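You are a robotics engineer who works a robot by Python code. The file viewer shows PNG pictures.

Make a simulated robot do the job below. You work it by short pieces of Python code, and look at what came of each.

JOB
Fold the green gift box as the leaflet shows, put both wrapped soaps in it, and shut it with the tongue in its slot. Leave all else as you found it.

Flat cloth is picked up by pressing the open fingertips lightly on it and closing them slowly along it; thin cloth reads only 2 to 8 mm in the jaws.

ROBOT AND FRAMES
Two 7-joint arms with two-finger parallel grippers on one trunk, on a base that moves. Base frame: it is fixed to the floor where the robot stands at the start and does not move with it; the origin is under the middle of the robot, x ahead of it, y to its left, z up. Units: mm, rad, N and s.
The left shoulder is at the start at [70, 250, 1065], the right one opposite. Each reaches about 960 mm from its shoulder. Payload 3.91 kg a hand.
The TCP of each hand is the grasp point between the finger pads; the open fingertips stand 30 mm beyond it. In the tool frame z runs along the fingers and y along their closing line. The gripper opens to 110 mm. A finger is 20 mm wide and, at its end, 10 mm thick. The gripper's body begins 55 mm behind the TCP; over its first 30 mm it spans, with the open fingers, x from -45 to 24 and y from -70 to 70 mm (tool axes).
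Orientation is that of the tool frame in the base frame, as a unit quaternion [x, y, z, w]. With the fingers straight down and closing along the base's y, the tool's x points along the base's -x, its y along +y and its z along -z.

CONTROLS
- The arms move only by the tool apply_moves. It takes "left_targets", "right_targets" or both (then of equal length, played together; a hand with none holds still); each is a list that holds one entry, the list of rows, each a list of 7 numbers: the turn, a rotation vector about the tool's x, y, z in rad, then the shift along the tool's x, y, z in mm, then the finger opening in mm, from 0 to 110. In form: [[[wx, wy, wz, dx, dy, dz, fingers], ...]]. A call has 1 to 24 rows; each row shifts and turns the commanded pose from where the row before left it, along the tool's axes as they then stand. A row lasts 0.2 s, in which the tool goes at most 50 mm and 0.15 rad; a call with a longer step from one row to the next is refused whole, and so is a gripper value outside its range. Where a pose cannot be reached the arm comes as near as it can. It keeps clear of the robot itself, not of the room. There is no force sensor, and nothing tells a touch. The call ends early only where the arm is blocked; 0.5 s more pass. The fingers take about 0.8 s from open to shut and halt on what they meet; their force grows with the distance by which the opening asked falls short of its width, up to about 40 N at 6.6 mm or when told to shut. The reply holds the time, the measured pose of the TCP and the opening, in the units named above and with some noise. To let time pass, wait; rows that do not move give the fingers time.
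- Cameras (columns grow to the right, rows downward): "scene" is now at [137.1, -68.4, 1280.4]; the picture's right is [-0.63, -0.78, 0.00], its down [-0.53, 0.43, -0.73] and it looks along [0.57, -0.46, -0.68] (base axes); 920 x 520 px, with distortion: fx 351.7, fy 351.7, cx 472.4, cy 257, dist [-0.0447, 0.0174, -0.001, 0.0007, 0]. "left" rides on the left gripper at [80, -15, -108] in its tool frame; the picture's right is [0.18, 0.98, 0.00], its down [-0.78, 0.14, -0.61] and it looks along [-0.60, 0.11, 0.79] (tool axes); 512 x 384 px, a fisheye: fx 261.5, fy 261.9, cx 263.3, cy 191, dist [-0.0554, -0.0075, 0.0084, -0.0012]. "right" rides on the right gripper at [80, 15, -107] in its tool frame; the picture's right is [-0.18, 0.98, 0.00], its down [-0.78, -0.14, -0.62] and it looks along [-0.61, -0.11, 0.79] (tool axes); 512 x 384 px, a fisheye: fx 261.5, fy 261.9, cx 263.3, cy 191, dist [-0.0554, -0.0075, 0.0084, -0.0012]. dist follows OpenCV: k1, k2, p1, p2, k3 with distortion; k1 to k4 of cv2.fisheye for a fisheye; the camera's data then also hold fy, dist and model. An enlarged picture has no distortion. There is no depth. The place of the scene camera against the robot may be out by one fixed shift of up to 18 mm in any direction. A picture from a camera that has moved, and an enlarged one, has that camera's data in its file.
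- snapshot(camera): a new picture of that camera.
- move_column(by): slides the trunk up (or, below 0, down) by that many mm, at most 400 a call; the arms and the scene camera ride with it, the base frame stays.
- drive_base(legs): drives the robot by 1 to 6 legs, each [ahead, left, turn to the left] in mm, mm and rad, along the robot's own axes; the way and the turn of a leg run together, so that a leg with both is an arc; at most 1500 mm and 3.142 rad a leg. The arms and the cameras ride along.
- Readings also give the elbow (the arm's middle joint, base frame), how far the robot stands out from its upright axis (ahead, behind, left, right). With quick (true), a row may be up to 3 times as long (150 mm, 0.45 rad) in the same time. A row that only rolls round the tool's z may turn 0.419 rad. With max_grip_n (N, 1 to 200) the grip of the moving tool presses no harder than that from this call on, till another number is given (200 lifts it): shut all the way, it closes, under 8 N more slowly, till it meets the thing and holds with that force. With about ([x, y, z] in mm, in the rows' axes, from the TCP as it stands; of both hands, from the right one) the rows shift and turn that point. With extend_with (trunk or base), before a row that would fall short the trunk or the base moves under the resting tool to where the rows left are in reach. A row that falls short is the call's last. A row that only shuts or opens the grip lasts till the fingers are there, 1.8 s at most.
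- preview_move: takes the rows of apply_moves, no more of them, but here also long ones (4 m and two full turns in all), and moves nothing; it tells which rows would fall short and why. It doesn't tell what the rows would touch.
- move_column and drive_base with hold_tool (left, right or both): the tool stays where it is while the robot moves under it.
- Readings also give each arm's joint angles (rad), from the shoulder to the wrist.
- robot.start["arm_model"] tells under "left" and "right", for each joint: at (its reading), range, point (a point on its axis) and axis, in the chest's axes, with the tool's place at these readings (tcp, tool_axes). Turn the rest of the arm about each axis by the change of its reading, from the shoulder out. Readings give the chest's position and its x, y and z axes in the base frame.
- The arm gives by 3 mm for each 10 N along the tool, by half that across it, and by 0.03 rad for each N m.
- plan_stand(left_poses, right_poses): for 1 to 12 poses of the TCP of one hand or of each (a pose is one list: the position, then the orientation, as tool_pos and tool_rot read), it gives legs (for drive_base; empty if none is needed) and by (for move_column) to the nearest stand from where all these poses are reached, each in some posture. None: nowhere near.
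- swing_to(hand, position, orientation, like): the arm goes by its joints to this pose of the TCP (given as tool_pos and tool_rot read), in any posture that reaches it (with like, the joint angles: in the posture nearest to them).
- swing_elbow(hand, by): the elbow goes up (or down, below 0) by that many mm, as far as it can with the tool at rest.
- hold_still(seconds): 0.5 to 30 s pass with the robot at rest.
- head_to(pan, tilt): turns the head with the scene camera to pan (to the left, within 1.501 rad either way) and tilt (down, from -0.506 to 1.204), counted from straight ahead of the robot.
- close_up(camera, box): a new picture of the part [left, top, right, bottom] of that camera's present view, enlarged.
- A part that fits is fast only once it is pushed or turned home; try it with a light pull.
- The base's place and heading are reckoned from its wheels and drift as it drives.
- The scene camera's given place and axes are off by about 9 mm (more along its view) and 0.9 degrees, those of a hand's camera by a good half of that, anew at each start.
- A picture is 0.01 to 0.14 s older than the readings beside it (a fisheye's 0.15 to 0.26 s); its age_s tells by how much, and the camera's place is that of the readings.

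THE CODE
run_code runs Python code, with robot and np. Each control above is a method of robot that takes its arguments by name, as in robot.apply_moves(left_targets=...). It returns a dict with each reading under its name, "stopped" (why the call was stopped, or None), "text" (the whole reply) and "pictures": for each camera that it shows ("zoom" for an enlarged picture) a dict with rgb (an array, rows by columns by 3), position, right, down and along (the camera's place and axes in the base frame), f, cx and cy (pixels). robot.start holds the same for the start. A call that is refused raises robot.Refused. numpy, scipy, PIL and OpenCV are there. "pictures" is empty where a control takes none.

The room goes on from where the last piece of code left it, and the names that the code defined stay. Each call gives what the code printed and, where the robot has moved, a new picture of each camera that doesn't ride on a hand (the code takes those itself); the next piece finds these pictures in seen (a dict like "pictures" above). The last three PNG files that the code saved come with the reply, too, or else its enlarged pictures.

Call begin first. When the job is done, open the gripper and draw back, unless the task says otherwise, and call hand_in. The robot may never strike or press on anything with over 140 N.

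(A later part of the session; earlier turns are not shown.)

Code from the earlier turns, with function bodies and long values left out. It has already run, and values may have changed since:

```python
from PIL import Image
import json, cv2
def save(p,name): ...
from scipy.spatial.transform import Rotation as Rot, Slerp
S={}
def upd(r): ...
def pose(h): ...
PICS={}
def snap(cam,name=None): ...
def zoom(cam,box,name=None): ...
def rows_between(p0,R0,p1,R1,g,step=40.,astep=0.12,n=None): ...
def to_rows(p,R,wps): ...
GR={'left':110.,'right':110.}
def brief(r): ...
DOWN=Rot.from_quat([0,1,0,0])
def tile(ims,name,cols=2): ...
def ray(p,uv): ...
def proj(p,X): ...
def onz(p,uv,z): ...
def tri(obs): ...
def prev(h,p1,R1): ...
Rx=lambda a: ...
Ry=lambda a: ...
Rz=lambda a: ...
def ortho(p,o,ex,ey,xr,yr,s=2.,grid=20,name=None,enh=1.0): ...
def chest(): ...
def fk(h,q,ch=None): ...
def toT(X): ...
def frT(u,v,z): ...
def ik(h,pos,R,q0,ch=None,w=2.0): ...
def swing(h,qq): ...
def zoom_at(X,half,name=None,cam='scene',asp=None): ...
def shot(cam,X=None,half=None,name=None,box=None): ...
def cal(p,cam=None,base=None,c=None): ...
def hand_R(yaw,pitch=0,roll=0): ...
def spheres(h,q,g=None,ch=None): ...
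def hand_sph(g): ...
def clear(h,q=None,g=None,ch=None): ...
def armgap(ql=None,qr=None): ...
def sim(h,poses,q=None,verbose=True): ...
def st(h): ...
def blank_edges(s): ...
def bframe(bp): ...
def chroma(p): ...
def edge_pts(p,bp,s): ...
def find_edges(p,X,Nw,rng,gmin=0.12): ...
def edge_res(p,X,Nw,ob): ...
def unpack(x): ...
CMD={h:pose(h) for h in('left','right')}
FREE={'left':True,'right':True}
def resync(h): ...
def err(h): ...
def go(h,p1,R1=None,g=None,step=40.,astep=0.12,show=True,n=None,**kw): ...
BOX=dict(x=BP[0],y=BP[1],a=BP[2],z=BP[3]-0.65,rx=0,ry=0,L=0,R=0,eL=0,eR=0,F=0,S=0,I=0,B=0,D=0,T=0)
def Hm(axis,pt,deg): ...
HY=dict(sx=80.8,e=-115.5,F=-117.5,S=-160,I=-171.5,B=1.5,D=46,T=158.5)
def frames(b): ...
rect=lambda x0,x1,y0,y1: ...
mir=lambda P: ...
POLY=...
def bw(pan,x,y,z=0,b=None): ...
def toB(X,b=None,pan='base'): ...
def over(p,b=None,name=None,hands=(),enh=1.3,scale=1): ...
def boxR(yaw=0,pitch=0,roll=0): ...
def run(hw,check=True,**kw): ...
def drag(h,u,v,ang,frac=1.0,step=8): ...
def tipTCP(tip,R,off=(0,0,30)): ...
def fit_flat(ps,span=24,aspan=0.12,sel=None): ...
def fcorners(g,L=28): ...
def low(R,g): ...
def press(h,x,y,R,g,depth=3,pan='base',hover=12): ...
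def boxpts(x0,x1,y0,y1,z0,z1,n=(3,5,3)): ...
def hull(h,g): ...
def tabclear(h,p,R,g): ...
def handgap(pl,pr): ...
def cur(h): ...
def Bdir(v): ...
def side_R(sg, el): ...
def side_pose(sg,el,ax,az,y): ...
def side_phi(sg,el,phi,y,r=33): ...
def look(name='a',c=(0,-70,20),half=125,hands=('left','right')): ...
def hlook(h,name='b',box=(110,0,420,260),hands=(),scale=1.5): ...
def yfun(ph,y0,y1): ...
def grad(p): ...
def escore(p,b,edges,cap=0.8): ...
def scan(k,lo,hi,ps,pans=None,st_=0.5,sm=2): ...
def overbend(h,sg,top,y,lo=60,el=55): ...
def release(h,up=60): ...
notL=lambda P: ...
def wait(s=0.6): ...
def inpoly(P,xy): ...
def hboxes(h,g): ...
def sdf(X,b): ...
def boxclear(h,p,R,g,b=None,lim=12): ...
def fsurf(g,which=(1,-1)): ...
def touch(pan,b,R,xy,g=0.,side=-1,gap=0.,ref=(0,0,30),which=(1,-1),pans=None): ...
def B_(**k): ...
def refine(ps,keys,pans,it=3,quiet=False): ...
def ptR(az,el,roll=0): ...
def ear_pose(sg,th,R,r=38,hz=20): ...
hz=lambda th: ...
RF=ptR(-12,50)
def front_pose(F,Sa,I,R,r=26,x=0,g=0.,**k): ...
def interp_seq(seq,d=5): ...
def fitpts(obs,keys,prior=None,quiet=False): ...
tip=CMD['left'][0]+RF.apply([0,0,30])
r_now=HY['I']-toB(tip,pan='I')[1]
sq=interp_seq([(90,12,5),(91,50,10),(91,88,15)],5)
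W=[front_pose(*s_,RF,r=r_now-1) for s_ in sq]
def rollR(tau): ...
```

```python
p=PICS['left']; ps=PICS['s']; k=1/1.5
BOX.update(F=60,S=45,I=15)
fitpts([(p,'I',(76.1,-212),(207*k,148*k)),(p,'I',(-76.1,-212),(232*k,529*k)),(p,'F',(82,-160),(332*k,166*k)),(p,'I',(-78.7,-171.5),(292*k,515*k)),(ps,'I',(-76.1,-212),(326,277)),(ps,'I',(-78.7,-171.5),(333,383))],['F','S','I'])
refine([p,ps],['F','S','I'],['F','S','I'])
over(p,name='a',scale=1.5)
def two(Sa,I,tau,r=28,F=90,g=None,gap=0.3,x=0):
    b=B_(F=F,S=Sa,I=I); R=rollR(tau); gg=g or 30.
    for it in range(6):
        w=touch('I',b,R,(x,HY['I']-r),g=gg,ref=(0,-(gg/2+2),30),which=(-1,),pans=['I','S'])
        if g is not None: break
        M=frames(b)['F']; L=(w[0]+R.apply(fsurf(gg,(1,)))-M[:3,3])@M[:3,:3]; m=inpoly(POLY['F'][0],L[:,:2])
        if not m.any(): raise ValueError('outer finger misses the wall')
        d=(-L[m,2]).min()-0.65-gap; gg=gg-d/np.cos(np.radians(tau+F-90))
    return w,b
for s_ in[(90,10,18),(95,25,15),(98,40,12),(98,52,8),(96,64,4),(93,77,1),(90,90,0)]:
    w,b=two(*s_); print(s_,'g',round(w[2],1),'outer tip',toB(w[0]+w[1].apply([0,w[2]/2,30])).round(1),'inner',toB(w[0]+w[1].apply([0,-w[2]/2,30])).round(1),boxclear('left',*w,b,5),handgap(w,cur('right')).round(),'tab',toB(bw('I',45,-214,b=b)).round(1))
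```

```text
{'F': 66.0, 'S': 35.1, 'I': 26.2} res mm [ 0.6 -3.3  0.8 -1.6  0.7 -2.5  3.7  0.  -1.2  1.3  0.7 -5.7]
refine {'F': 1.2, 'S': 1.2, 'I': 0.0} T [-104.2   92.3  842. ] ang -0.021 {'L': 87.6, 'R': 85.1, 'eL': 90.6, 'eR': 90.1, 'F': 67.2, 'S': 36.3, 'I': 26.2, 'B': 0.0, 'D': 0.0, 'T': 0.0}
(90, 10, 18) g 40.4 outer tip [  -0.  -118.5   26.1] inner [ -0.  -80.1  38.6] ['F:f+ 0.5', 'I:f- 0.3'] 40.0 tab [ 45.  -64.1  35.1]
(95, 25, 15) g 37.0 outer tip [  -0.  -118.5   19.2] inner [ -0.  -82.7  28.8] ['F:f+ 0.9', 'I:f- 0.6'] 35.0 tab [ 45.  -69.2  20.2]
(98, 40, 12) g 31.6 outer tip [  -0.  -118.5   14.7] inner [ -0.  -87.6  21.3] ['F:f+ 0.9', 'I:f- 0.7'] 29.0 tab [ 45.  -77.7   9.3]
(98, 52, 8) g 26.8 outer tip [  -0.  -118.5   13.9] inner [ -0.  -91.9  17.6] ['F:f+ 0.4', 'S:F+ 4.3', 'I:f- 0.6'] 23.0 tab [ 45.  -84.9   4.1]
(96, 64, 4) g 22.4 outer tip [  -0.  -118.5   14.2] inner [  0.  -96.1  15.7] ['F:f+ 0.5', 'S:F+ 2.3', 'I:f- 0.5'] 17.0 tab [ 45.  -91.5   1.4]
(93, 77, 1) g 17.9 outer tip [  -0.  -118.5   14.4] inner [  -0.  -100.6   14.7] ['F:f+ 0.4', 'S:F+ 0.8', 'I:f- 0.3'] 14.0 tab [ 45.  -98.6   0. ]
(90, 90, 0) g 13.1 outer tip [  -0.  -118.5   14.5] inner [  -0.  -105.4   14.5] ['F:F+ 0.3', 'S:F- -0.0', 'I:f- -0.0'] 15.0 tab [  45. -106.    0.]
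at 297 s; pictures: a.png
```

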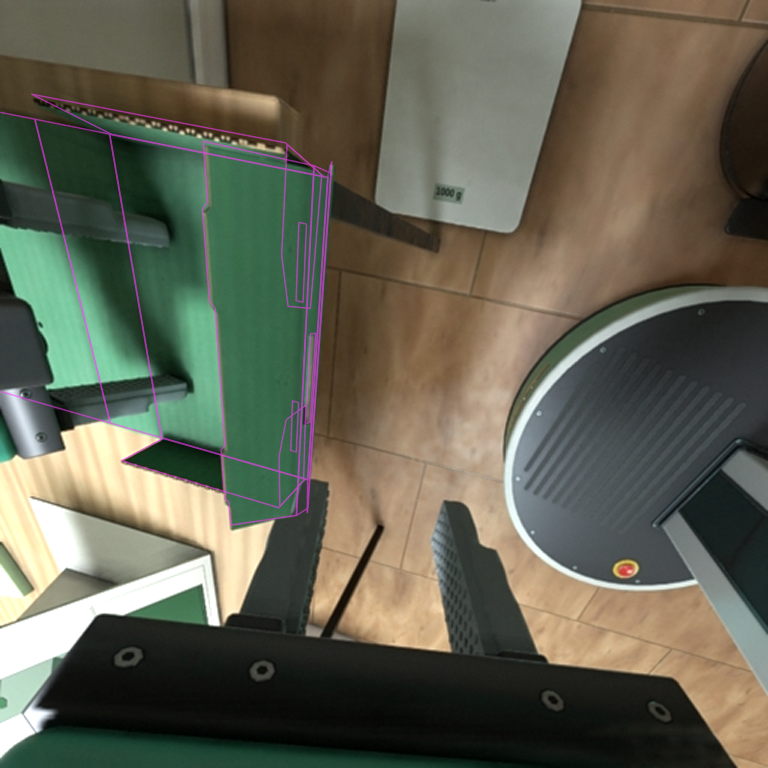

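```python
XR=-38
ST=[(57,45,20),(66,55,16),(73,63,12),(79,70,8),(83,76,5),(87,83,2),(90,90,0)]
TW=[two(*s_,x=XR,r=29) for s_ in ST]
for s_,(w,b) in zip(ST,TW): print(s_,'g',round(w[2],1),'outer tip',toB(w[0]+w[1].apply([0,w[2]/2,30])).round(1),'inner',toB(w[0]+w[1].apply([0,-w[2]/2,30])).round(1),boxclear('left',*w,b,5),handgap(w,cur('right')).round(),'tab',toB(bw('I',45,-214,b=b)).round(1))
g0=TW[0][0][2]
pre=[(64,36,26)]+interp_seq([(64,36,26),(90,42,32),(90,57,45)],6)
PW=[two(s_[1],s_[2],20,F=s_[0],g=g0,x=XR,r=29) for s_ in pre]
for s_,(w,b) in zip(pre,PW): print(np.round(s_),toB(w[0]+w[1].apply([0,-g0/2,30])).round(1),boxclear('left',*w,b,5))
sim('left',[PW[0][0][:2],TW[0][0][:2],TW[-1][0][:2]])
print(robot.preview_move(left_targets=[to_rows(*CMD['left'],[PW[0][0]]+[w for w,b in TW])])['text'])
```

```text
(57, 45, 20) g 39.8 outer tip [ -38.  -118.5   30.1] inner [-38.  -81.   43.7] ['eL:f+ 2.8', 'F:f+ 0.5', 'S:f+ 4.5', 'I:f- 1.1'] 45.0 tab [ 45.  -66.3  39.9]
(66, 55, 16) g 36.9 outer tip [ -38.  -118.5   23.3] inner [-38.  -83.   33.5] ['eL:f+ 3.0', 'F:f+ 0.9', 'I:f- 1.2'] 37.0 tab [ 45.  -70.6  25.3]
(73, 63, 12) g 32.5 outer tip [ -38.  -118.5   19.5] inner [-38.  -86.6  26.2] ['eL:f+ 2.9', 'F:f+ 0.7', 'I:f- 1.0'] 32.0 tab [ 45.  -77.   15.3]
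(79, 70, 8) g 27.6 outer tip [ -38.  -118.5   17. ] inner [-38.  -91.1  20.8] ['eL:f+ 2.7', 'F:f+ 0.4', 'S:f+ 3.8', 'I:f- 0.8'] 24.0 tab [ 45.  -84.3   8.3]
(83, 76, 5) g 23.3 outer tip [ -38.  -118.5   15.5] inner [-38.  -95.3  17.6] ['eL:f+ 2.8', 'F:f+ 0.5', 'S:f+ 2.6', 'I:f- 0.6'] 19.0 tab [ 45.  -90.9   4.2]
(87, 83, 2) g 18.1 outer tip [ -38.  -118.5   14.3] inner [ -38.  -100.4   14.9] ['eL:f+ 2.7', 'F:f+ 0.4', 'S:F+ 1.3', 'I:f- 0.4'] 16.0 tab [ 45.  -98.6   1.2]
(90, 90, 0) g 13.1 outer tip [ -38.  -118.5   13.5] inner [ -38.  -105.4   13.5] ['eL:f+ 2.7', 'F:F+ 0.3', 'S:F- -0.0', 'I:f- -0.0'] 15.0 tab [  45. -106.    0.]
[64 36 26] [ -38.  -123.1   75.3] ['I:f- 1.1']
[68. 37. 27.] [ -38.  -116.8   74.5] ['I:f- 1.0']
[71. 38. 28.] [ -38.  -110.6   73.1] ['I:f- 0.7']
[75. 39. 29.] [ -38.  -104.6   71.1] ['I:f- 0.4']
[79. 39. 29.] [-38.  -98.9  68.6] ['I:f- 0.3']
[83. 40. 30.] [-38.  -93.5  65.7] ['I:f- 0.2']
[86. 41. 31.] [-38.  -88.5  62.2] ['I:f- 0.1']
[90. 42. 32.] [-38.  -84.   59.1] ['F:f+ 4.3', 'S:f+ 4.3', 'I:f- 0.2']
[90. 45. 35.] [-38.  -82.9  56.2] ['eL:f+ 4.6', 'F:f+ 2.2', 'S:f+ 2.2', 'I:f- 0.4']
[90. 48. 37.] [-38.  -82.   53.1] ['eL:f+ 3.8', 'F:f+ 1.9', 'S:f+ 2.2', 'I:f- 0.6']
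[90. 51. 40.] [-38.  -81.4  50. ] ['eL:f+ 3.2', 'F:f+ 1.0', 'S:f+ 2.7', 'I:f- 0.8']
[90. 54. 42.] [-38.  -81.1  46.9] ['eL:f+ 2.8', 'F:f+ 0.4', 'S:f+ 3.5', 'I:f- 1.0']
[90. 57. 45.] [-38.  -81.   43.7] ['eL:f+ 2.8', 'F:f+ 0.5', 'S:f+ 4.5', 'I:f- 1.1']
left [-145.27  -58.97  938.73] {'leaf': 145, 'wall': 451, 'back': 488, 'gap': 48} ikerr 0.0 q [ 1.42  0.16 -1.71  1.94 -2.09  1.61  0.41]
left [-144.41  -16.88  907.14] {'leaf': 140, 'wall': 458, 'back': 489, 'gap': 38} ikerr 0.0 q [ 1.39  0.19 -1.74  1.83 -2.13  1.52  0.32]
left [-144.45  -18.79  885.54] {'leaf': 131, 'wall': 457, 'back': 492, 'gap': 14} ikerr 0.0 q [ 1.31  0.21 -1.64  1.67 -1.84  1.48  0.09]
every row is in reach
at 297 s; pictures: scene
```

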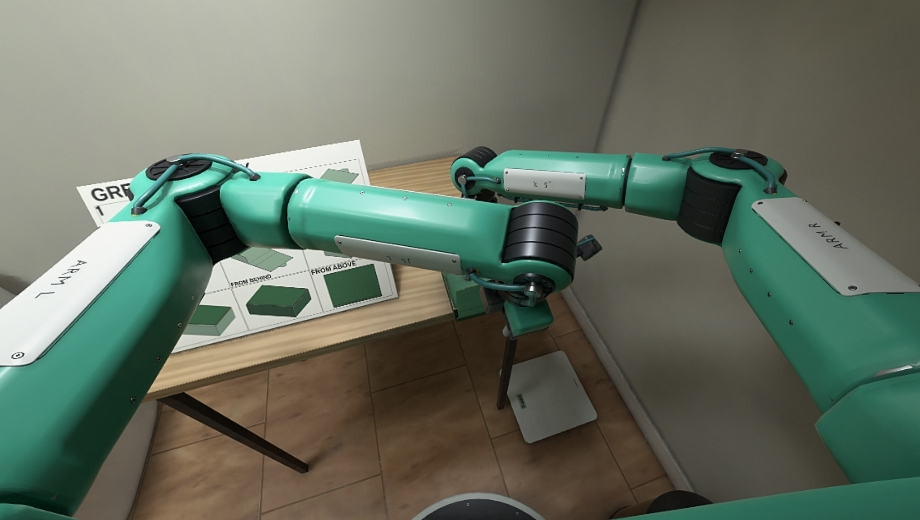

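```python
w0=PW[0][0]
go('left',w0[0]+Bdir([0,-14,10]),w0[1],g0+0.0); go('left',w0[0]+Bdir([0,-5,4]),show=False); FREE['left']=False
run({'left':[w for w,b in PW]}); wait(); print(err('left'),S['left_opening'])
BOX.update(F=90,S=57,I=45)
hlook('left','a',hands=['left']); look('b')
```

```text
left T [-145.9  -72.5  949.9] err [-0.3  0.4  1. ] [ 2  1 -3] open 40.0 t 298.0 {'leaf': 147, 'part': 0, 'wall': 461, 'back': 488} gap 56
(array([0.38, 0.21, 1.36]), array([ 0., -0., -0.])) 39.9
at 302 s; pictures: scene, a.png, b.png
```

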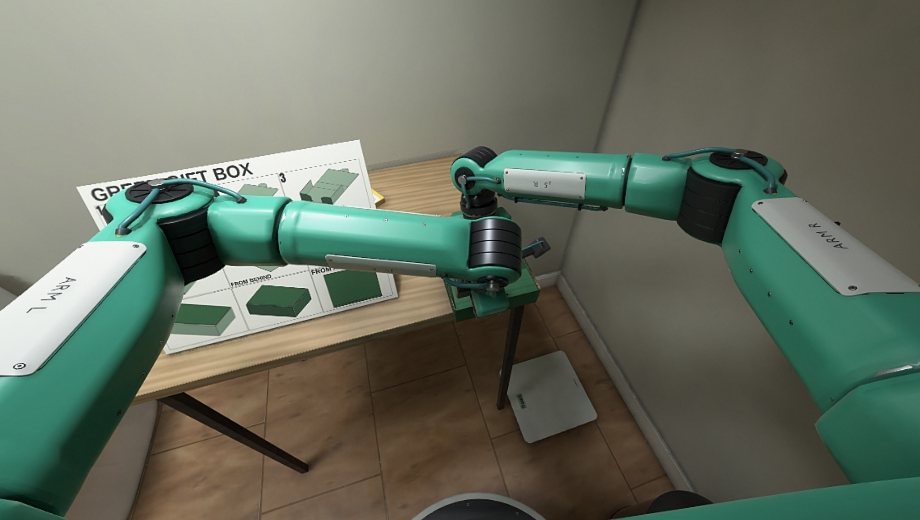

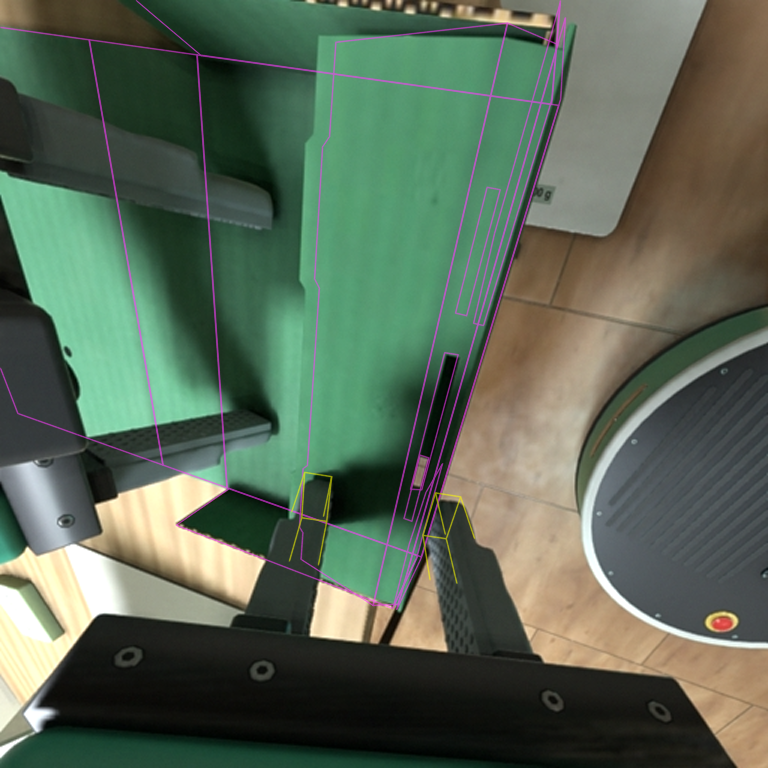

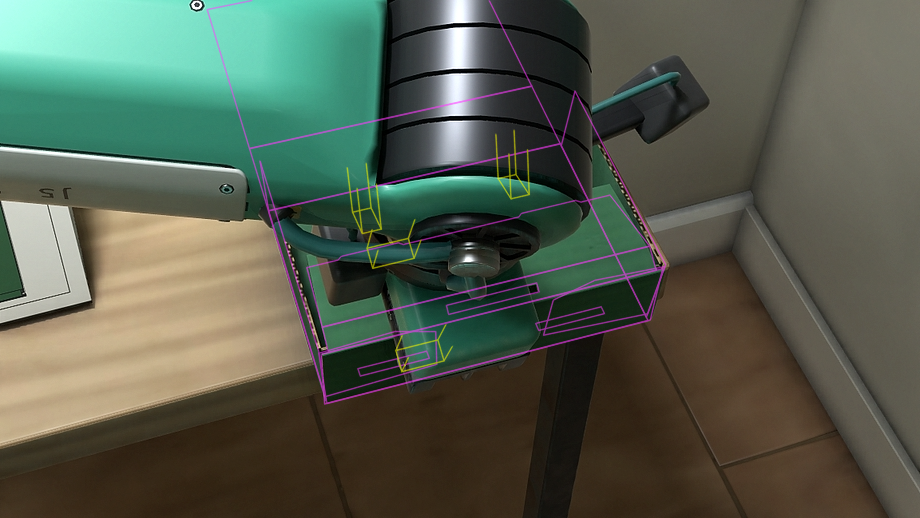

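```python
def step_to(h,w,n=3):
    p,R=CMD[h]; g=GR[h]
    W=rows_between(p,R,w[0],w[1],w[2],n=n)
    W=[(a,b,(g if i<n//2 else w[2])) for i,(a,b,_) in enumerate(W)]
    run({h:W+[W[-1]]})
    print('g',round(w[2],1),'open',S[h+'_opening'],'err',err(h)[0].round(1),np.round(err(h)[1]*1000))
TW[1]=(( TW[1][0][0],TW[1][0][1],36.5),TW[1][1])
ims=[]
for i in (1,2,3,4):
    step_to('left',TW[i][0]); BOX.update(S=ST[i][0],I=ST[i][1])
    if i in(2,4): wait(0.5); ims.append(hlook('left',None,scale=1.3))
tile(ims,'a'); hlook('right',box=(180,130,360,250));
```

```text
g 36.5 open 36.1 err [ 0.3 -0.   1.4] [-0. -5. -1.]
g 32.5 open 32.2 err [ 0.4 -1.3  1.4] [-1. -8. -2.]
g 27.6 open 27.7 err [ 0.9 -0.3  2.2] [ -1. -12.  -2.]
g 23.3 open 23.7 err [1.5 1.  1.7] [-1. -5. -4.]
at 307 s; pictures: scene, a.png, b.png
```

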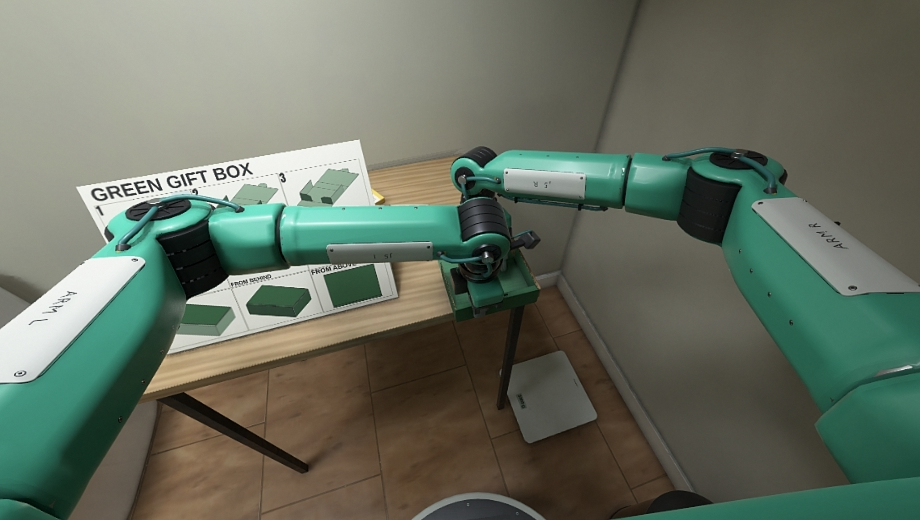

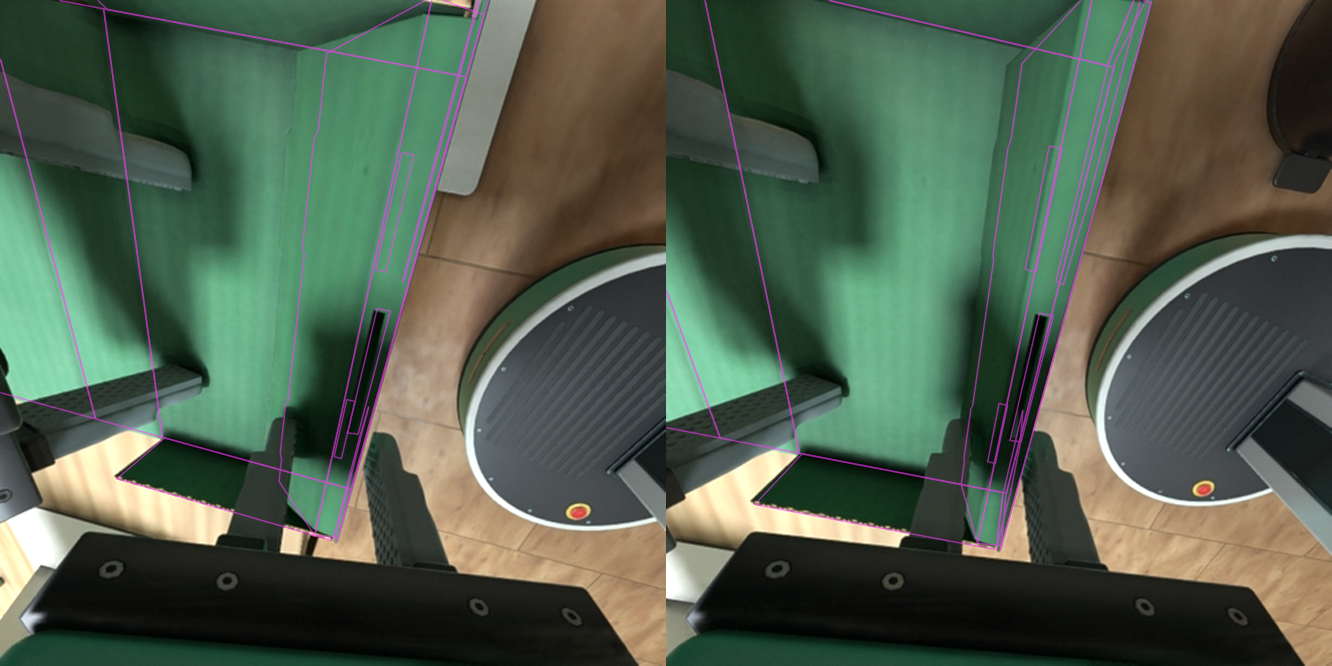

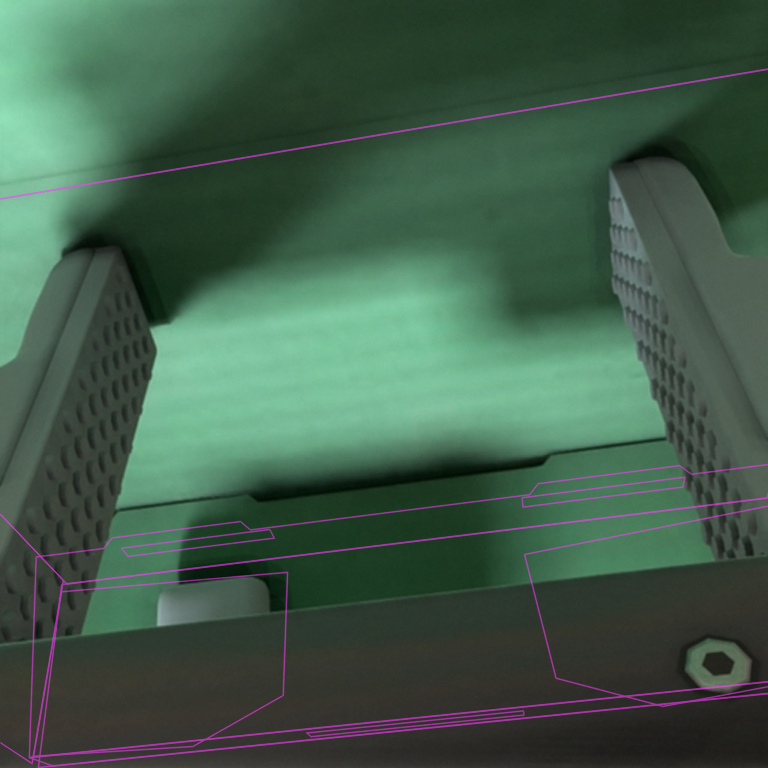

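```python
w=TW[5][0]; step_to('left',(w[0]+[0,0,2.5],w[1],w[2])); wait(0.5); BOX.update(S=87,I=83)
i1=hlook('right',None,box=(200,170,340,240),scale=1.3); i1=np.clip(cv2.resize(PICS['right']['rgb'],None,fx=1.3,fy=1.3)*1.6,0,255).astype(np.uint8)
i3=hlook('left',None,scale=1.3)
w=TW[6][0]; step_to('left',(w[0]+[0,0,3],w[1],13.0)); wait(0.5); BOX.update(S=90,I=90)
hlook('right',None,box=(200,170,340,240)); i2=np.clip(cv2.resize(PICS['right']['rgb'],None,fx=1.3,fy=1.3)*1.6,0,255).astype(np.uint8)
i4=hlook('left',None,scale=1.3)
tile([i1[150:520],i2[150:520]],'a'); tile([i3,i4],'b')
```

```text
g 18.1 open 21.1 err [0.3 2.6 0.5] [ -1. -16.  -3.]
g 13.0 open 19.8 err [0.5 2.1 1.9] [ -6. -39.  -0.]
at 310 s; pictures: scene, a.png, b.png
```

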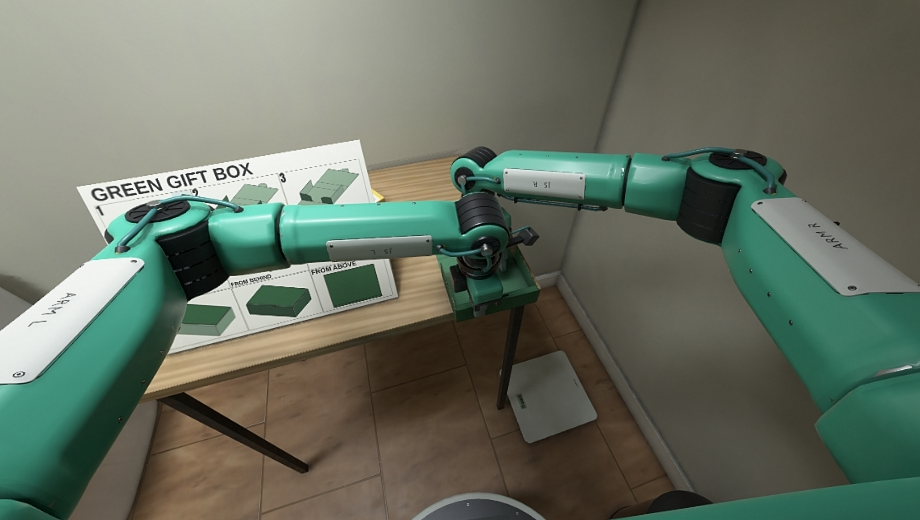

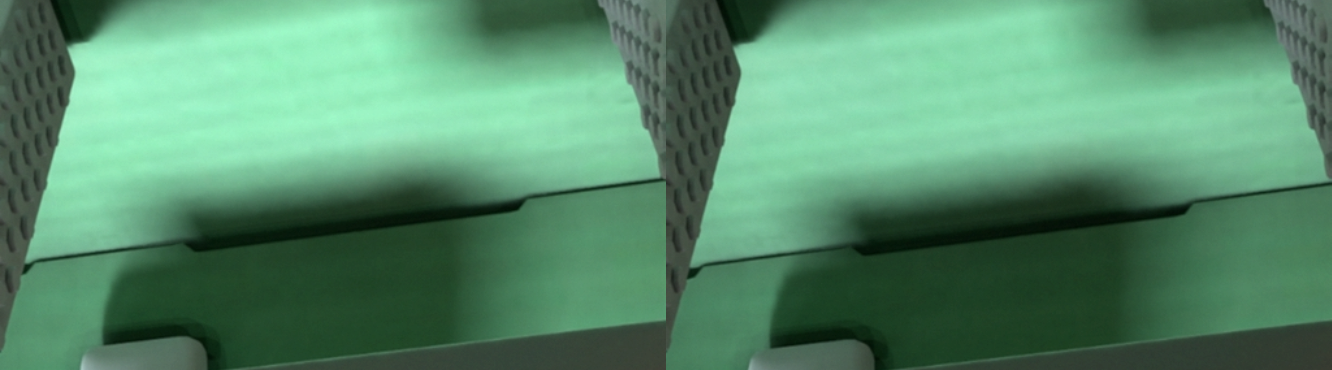

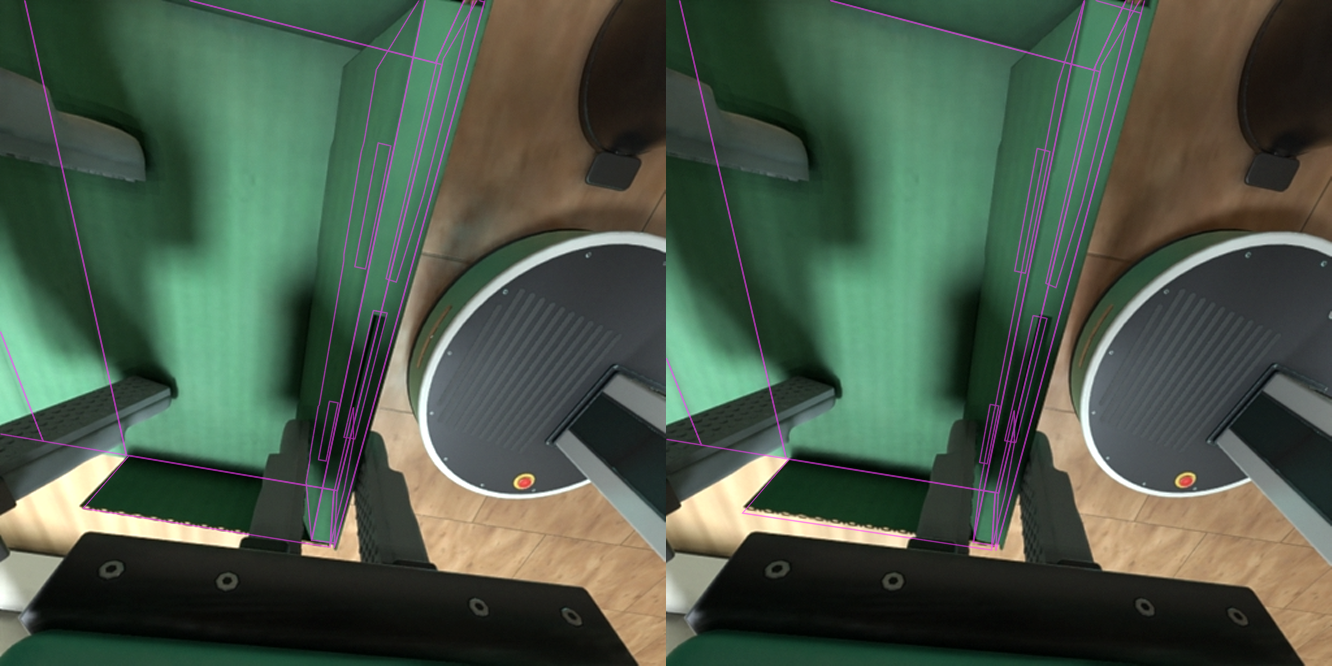

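```python
def sq_pose(tau,g,zo,gcmd,yo=-118.4,x=None):
    R=rollR(tau); return bw('base',XR if x is None else x,yo,zo)-R.apply([0,g/2,30]),R,gcmd
def rview(box=(200,170,340,240),sc=1.3):
    p=shot('right',box=box); PICS['right']=p
    return np.clip(cv2.resize(p['rgb'],None,fx=sc,fy=sc)*1.6,0,255).astype(np.uint8)[150:520]
ims=[]
for tau in (5,9):
    w=sq_pose(tau,19,17.5,13.)
    run({'left':rows_between(*CMD['left'],w[0],w[1],13.,n=4)},max_grip_n=20); wait(0.6)
    print(tau,'open',S['left_opening'],'err',err('left')[0].round(1),np.round(err('left')[1]*1000)); ims.append(rview())
tile(ims,'a'); hlook('left',scale=1.3);
```

```text
5 open 16.9 err [ 1.7 -0.8  1.7] [-3. -6.  1.]
9 open 13.7 err [ 0.4 -1.6  0.4] [ 5.  5. -6.]
at 314 s; pictures: scene, a.png, b.png
```

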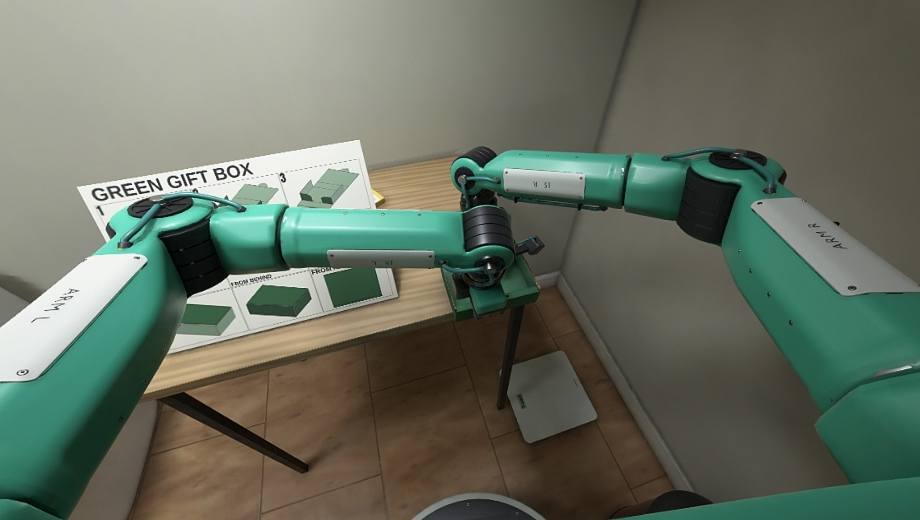

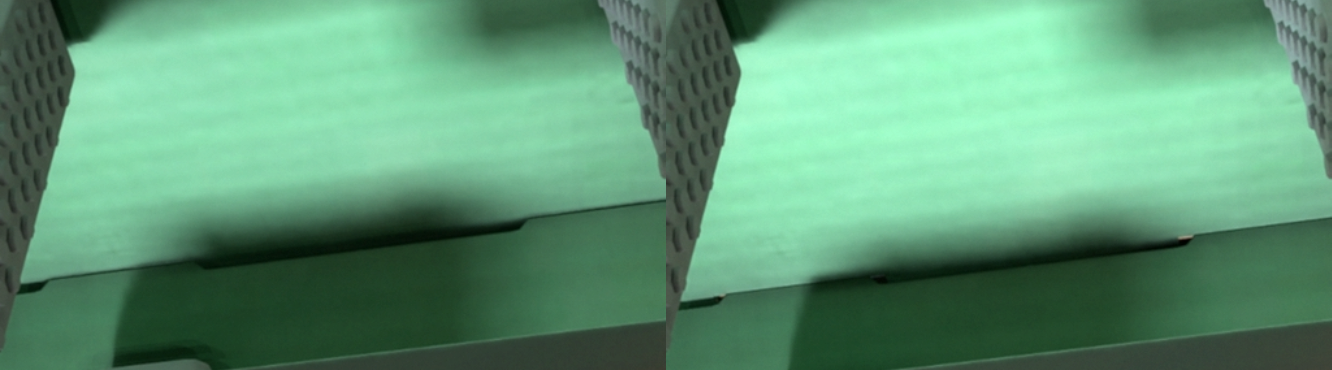

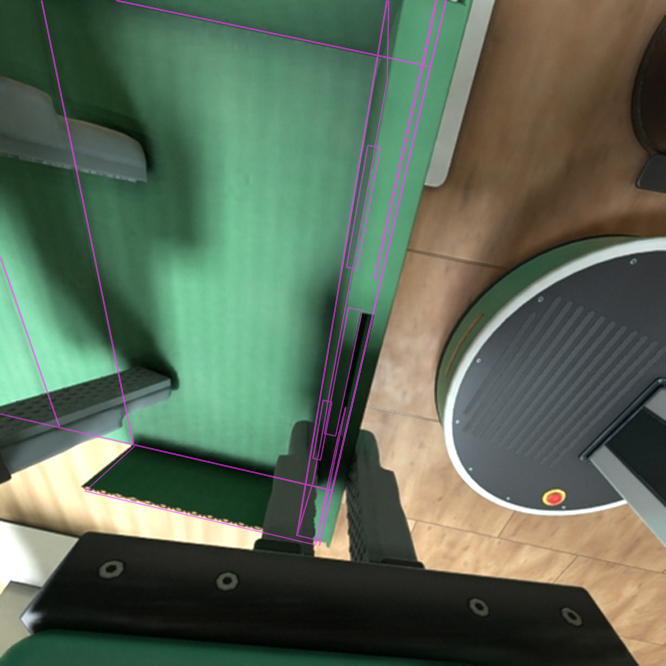

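```python
p,R=CMD['left']; hinge=bw('base',XR,-117.5,0); W=[]
for d in np.linspace(0,9,7)[1:]:
    Q=Rot.from_rotvec(-Bdir([1,0,0])*np.radians(d)); W.append((hinge+Q.apply(p-hinge),Q*R,13.))
print(toB(W[-1][0]+W[-1][1].apply([0,13.5/2,30])),W[-1][1].apply([0,0,1]))
w=sq_pose(0,13.2,16.5,13.)
run({'left':rows_between(p,R,w[0],w[1],13.,n=7)}); wait(0.6)
print('open',S['left_opening'],'err',err('left')[0].round(1),np.round(err('left')[1]*1000))
i1=rview(); p=shot('right',box=(245,190,305,225)); i2=np.clip(cv2.resize(p['rgb'],None,fx=1.3,fy=1.3)*1.6,0,255).astype(np.uint8)[150:520]
tile([i1,i2],'a'); hlook('left',scale=1.3);
```

```text
[ -38.   -112.9    17.43] [ 0. -0. -1.]
open 13.8 err [0.6 1.5 1.8] [-2. -7. -0.]
at 317 s; pictures: scene, a.png, b.png
```

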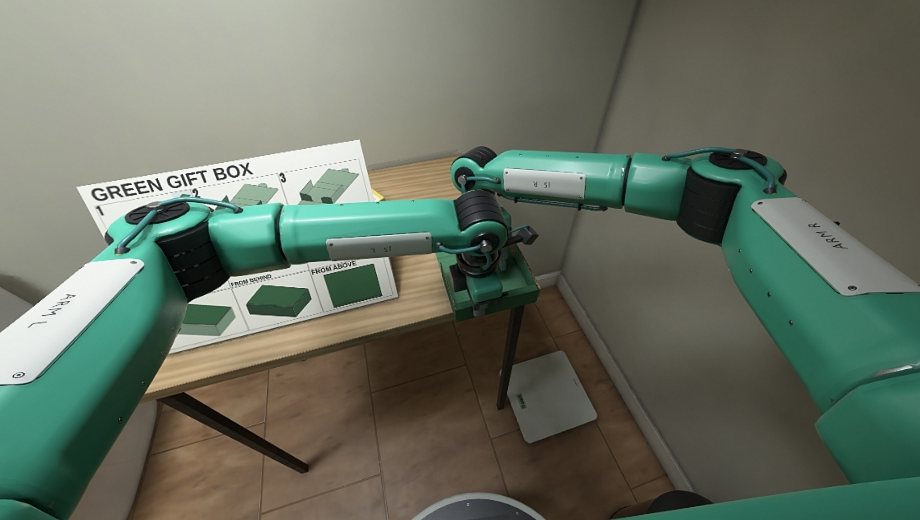

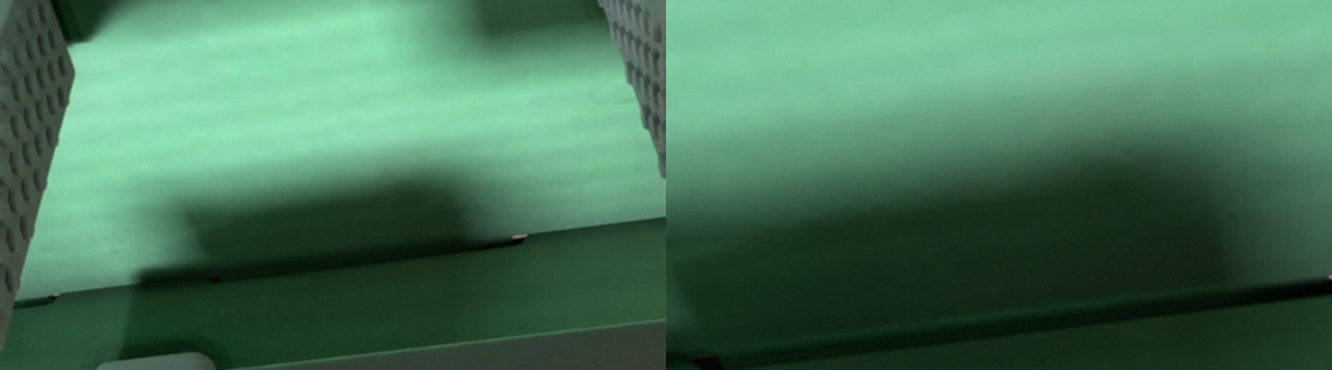

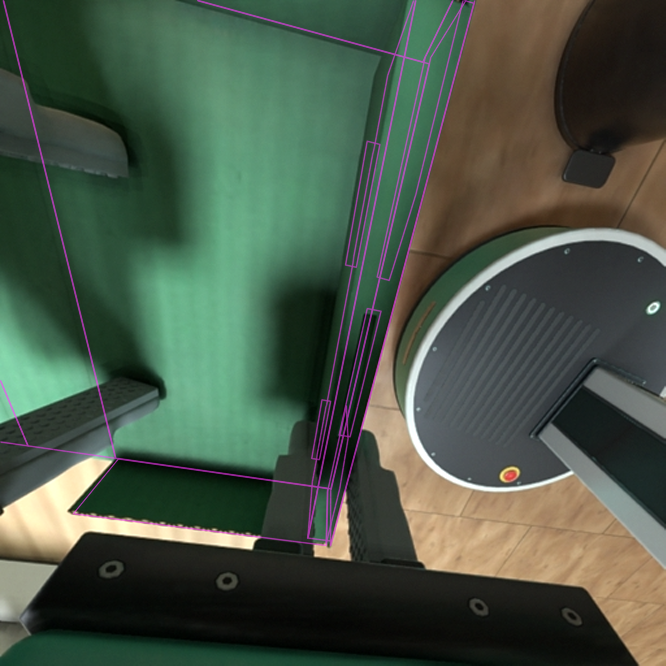

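```python
def rz(box,gain=1.8):
    p=shot('right',box=box); return np.clip(p['rgb']*gain,0,255).astype(np.uint8)
a1=rz((290,190,320,220)); a2=rz((225,200,255,230))
p,R=CMD['left']; run({'left':[(p+Bdir([0,-0.7,0]),R,9.8)]*3}); wait(0.6)
print('open',S['left_opening'],'err',err('left')[0].round(1),np.round(err('left')[1]*1000))
b1=rz((290,190,320,220)); b2=rz((225,200,255,230))
tile([a2,a1,b2,b1],'a'); Image.fromarray(rview()).save('b.png')
```

```text
open 12.6 err [-0.3  1.1  2.9] [-0. -3. -3.]
at 319 s; pictures: scene, a.png, b.png
```

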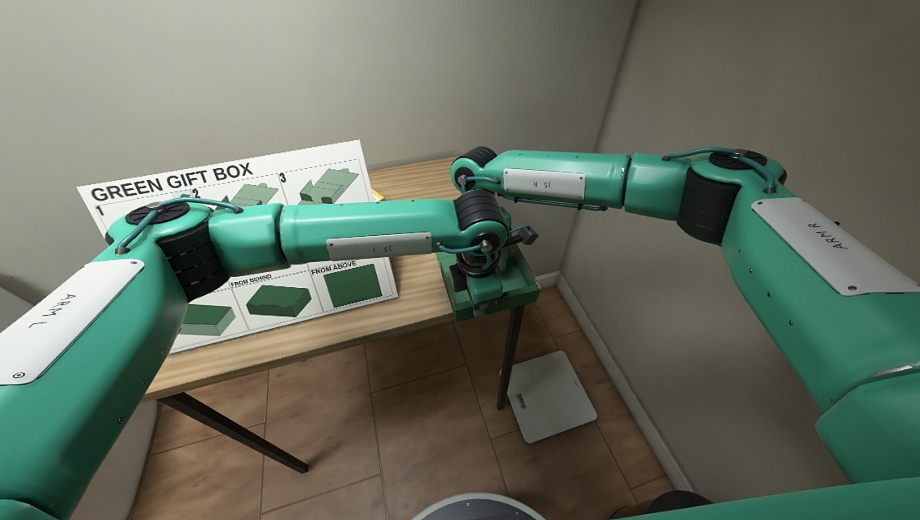

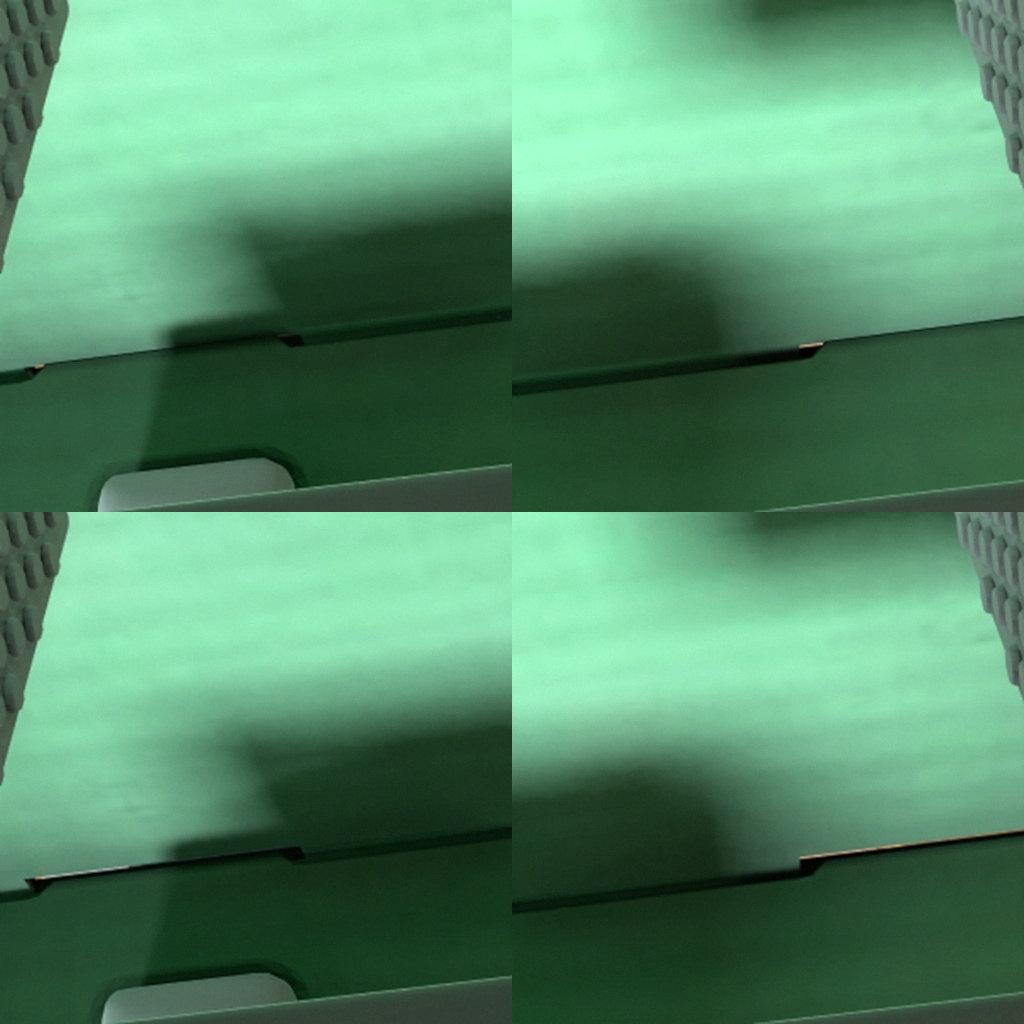

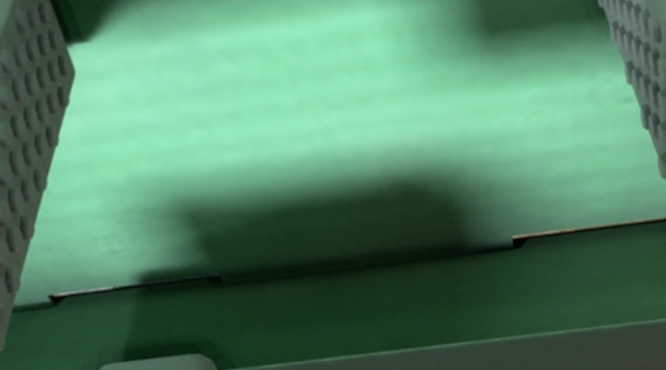

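```python
ims=[]
for tau in(-3,-6):
    R=rollR(tau); g=12.8
    p=bw('base',XR,-118.4,42.5)-R.apply([0,g/2,5.0])
    run({'left':rows_between(*CMD['left'],p,R,9.8,n=3)}); wait(0.6)
    print('open',S['left_opening'],'err',err('left')[0].round(1),np.round(err('left')[1]*1000),armgap(),handgap(cur('left'),cur('right')).round())
    ims+=[rz((225,200,255,230))[250:450],rz((290,190,320,220))[250:450]]
tile(ims,'a')
```

```text
open 12.7 err [0.6 1.2 2.4] [ -2. -13.  -0.] 12 12.0
open 13.7 err [0.6 1.4 2.6] [ -5. -26.   3.] 11 10.0
at 321 s; pictures: scene, a.png
```

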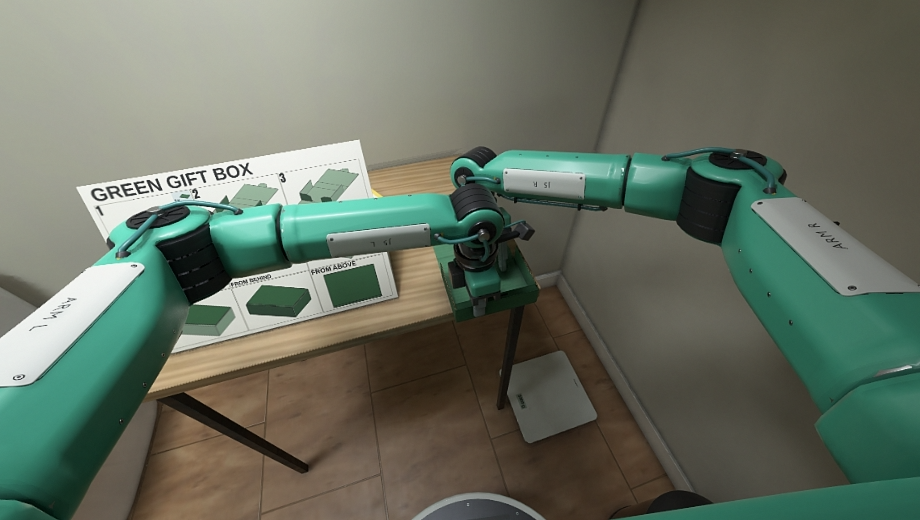

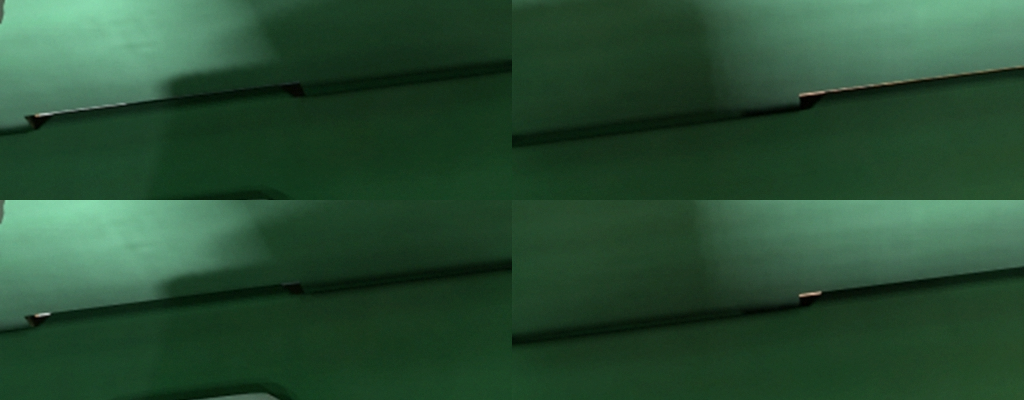

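```python
ims=[]
p,R=CMD['left']
for g in(17,24,40):
    run({'left':[(p,R,g)]*3},max_grip_n=200); wait(0.6)
    print('open',S['left_opening'],'err',err('left')[0].round(1),np.round(err('left')[1]*1000))
    ims+=[rz((225,200,255,230))[250:450],rz((290,190,320,220))[250:450]]
tile(ims,'a'); hlook('left',scale=1.3);
```

```text
open 19.9 err [ 0.   0.8 -0.7] [ 0. -5. -4.]
open 24.5 err [-0.   0.4 -0.9] [ 1. -3. -4.]
open 40.2 err [ 0.4  0.9 -0.5] [ 1. -3. -4.]
at 331 s; pictures: scene, a.png, b.png
```

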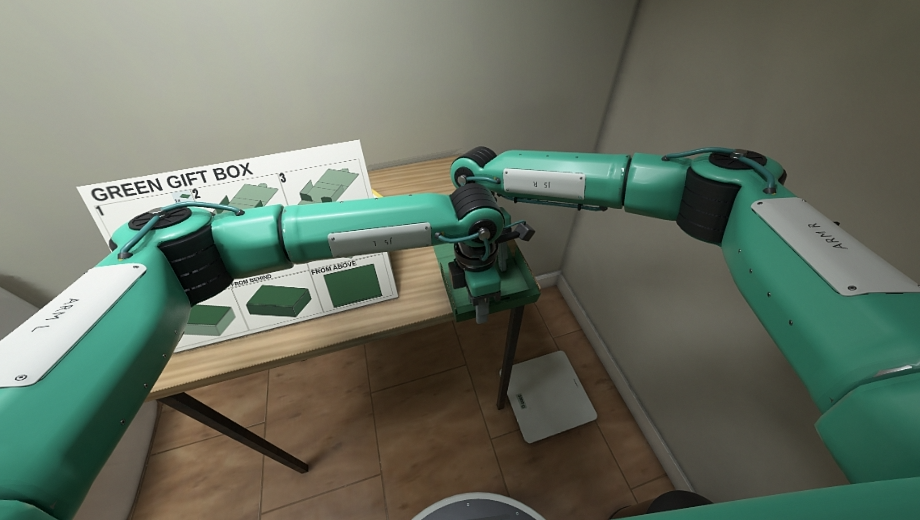

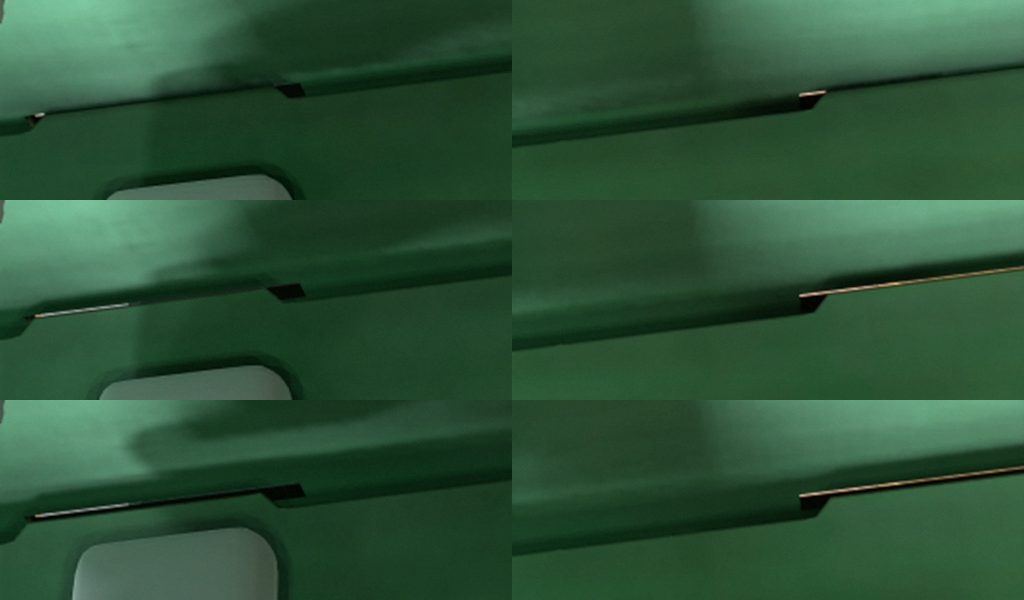

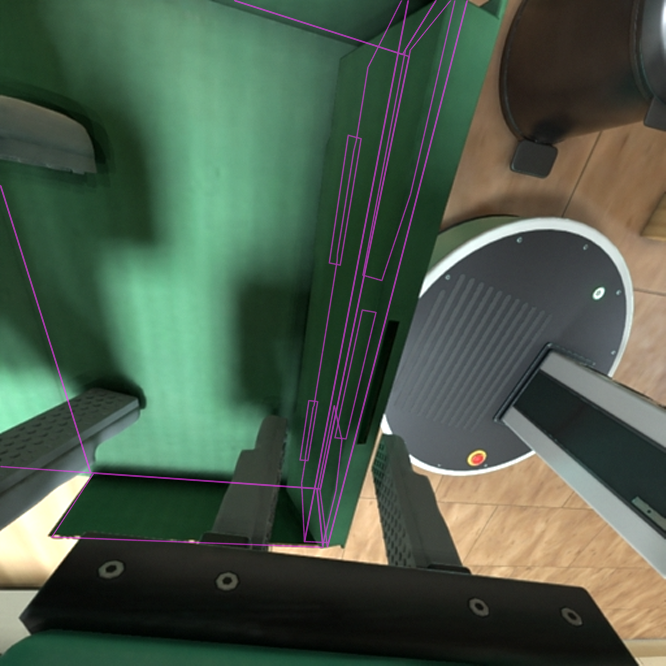

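```python
p,R=CMD['left']; FREE['left']=True
go('left',p+Bdir([0,-8,45]),rollR(3),step=12)
RS=Rz(BOX['a'])*Rx(-0.9)*DOWN
tgt=bw('base',-125,-45,50); sim('left',[(bw('base',-110,-130,130),boxR()),(tgt,RS)])
go('left',bw('base',-110,-130,130),boxR(0.3),60); go('left',bw('base',-160,-90,90),RS,60); wait()
look(None,c=(0,-100,20),half=75); hlook('left',None)
tile([PICS['s']['rgb']],'a',1); save(PICS['left'],'b.png'); Image.fromarray(rview()).save('c.png')
```

```text
left T [-144.   -27.8  933.6] err [ 0.6 -1.3 -0.2] [-5  0 -3] open 40.2 t 332.0 {'leaf': 142, 'part': 0, 'wall': 460, 'back': 489} gap 10
left [-216.8   -35.4   972.04] {'leaf': 134, 'wall': 472, 'back': 486, 'gap': 25} ikerr 0.0 q [ 1.5   0.39 -1.66  1.94 -1.68  1.49 -1.41]
left [-230.05   49.89  892.04] {'leaf': 15, 'wall': 602, 'back': 455, 'gap': 42} ikerr 0.0 q [ 1.04  0.74 -1.45  1.81 -1.56  0.6  -2.15]
left T [-216.9  -33.9  972.1] err [-0.1  1.3  0.1] [-2  0 -6] open 60.5 t 334.6 {'leaf': 144, 'part': 2, 'wall': 590, 'back': 488} gap 92
left T [-265.4    6.5  931.7] err [ 0.5  0.7 -0.3] [-1 -4 -1] open 60.5 t 337.2 {'leaf': 67, 'part': 2, 'wall': 654, 'back': 502} gap 88
at 338 s; pictures: scene, a.png, b.png, c.png
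```

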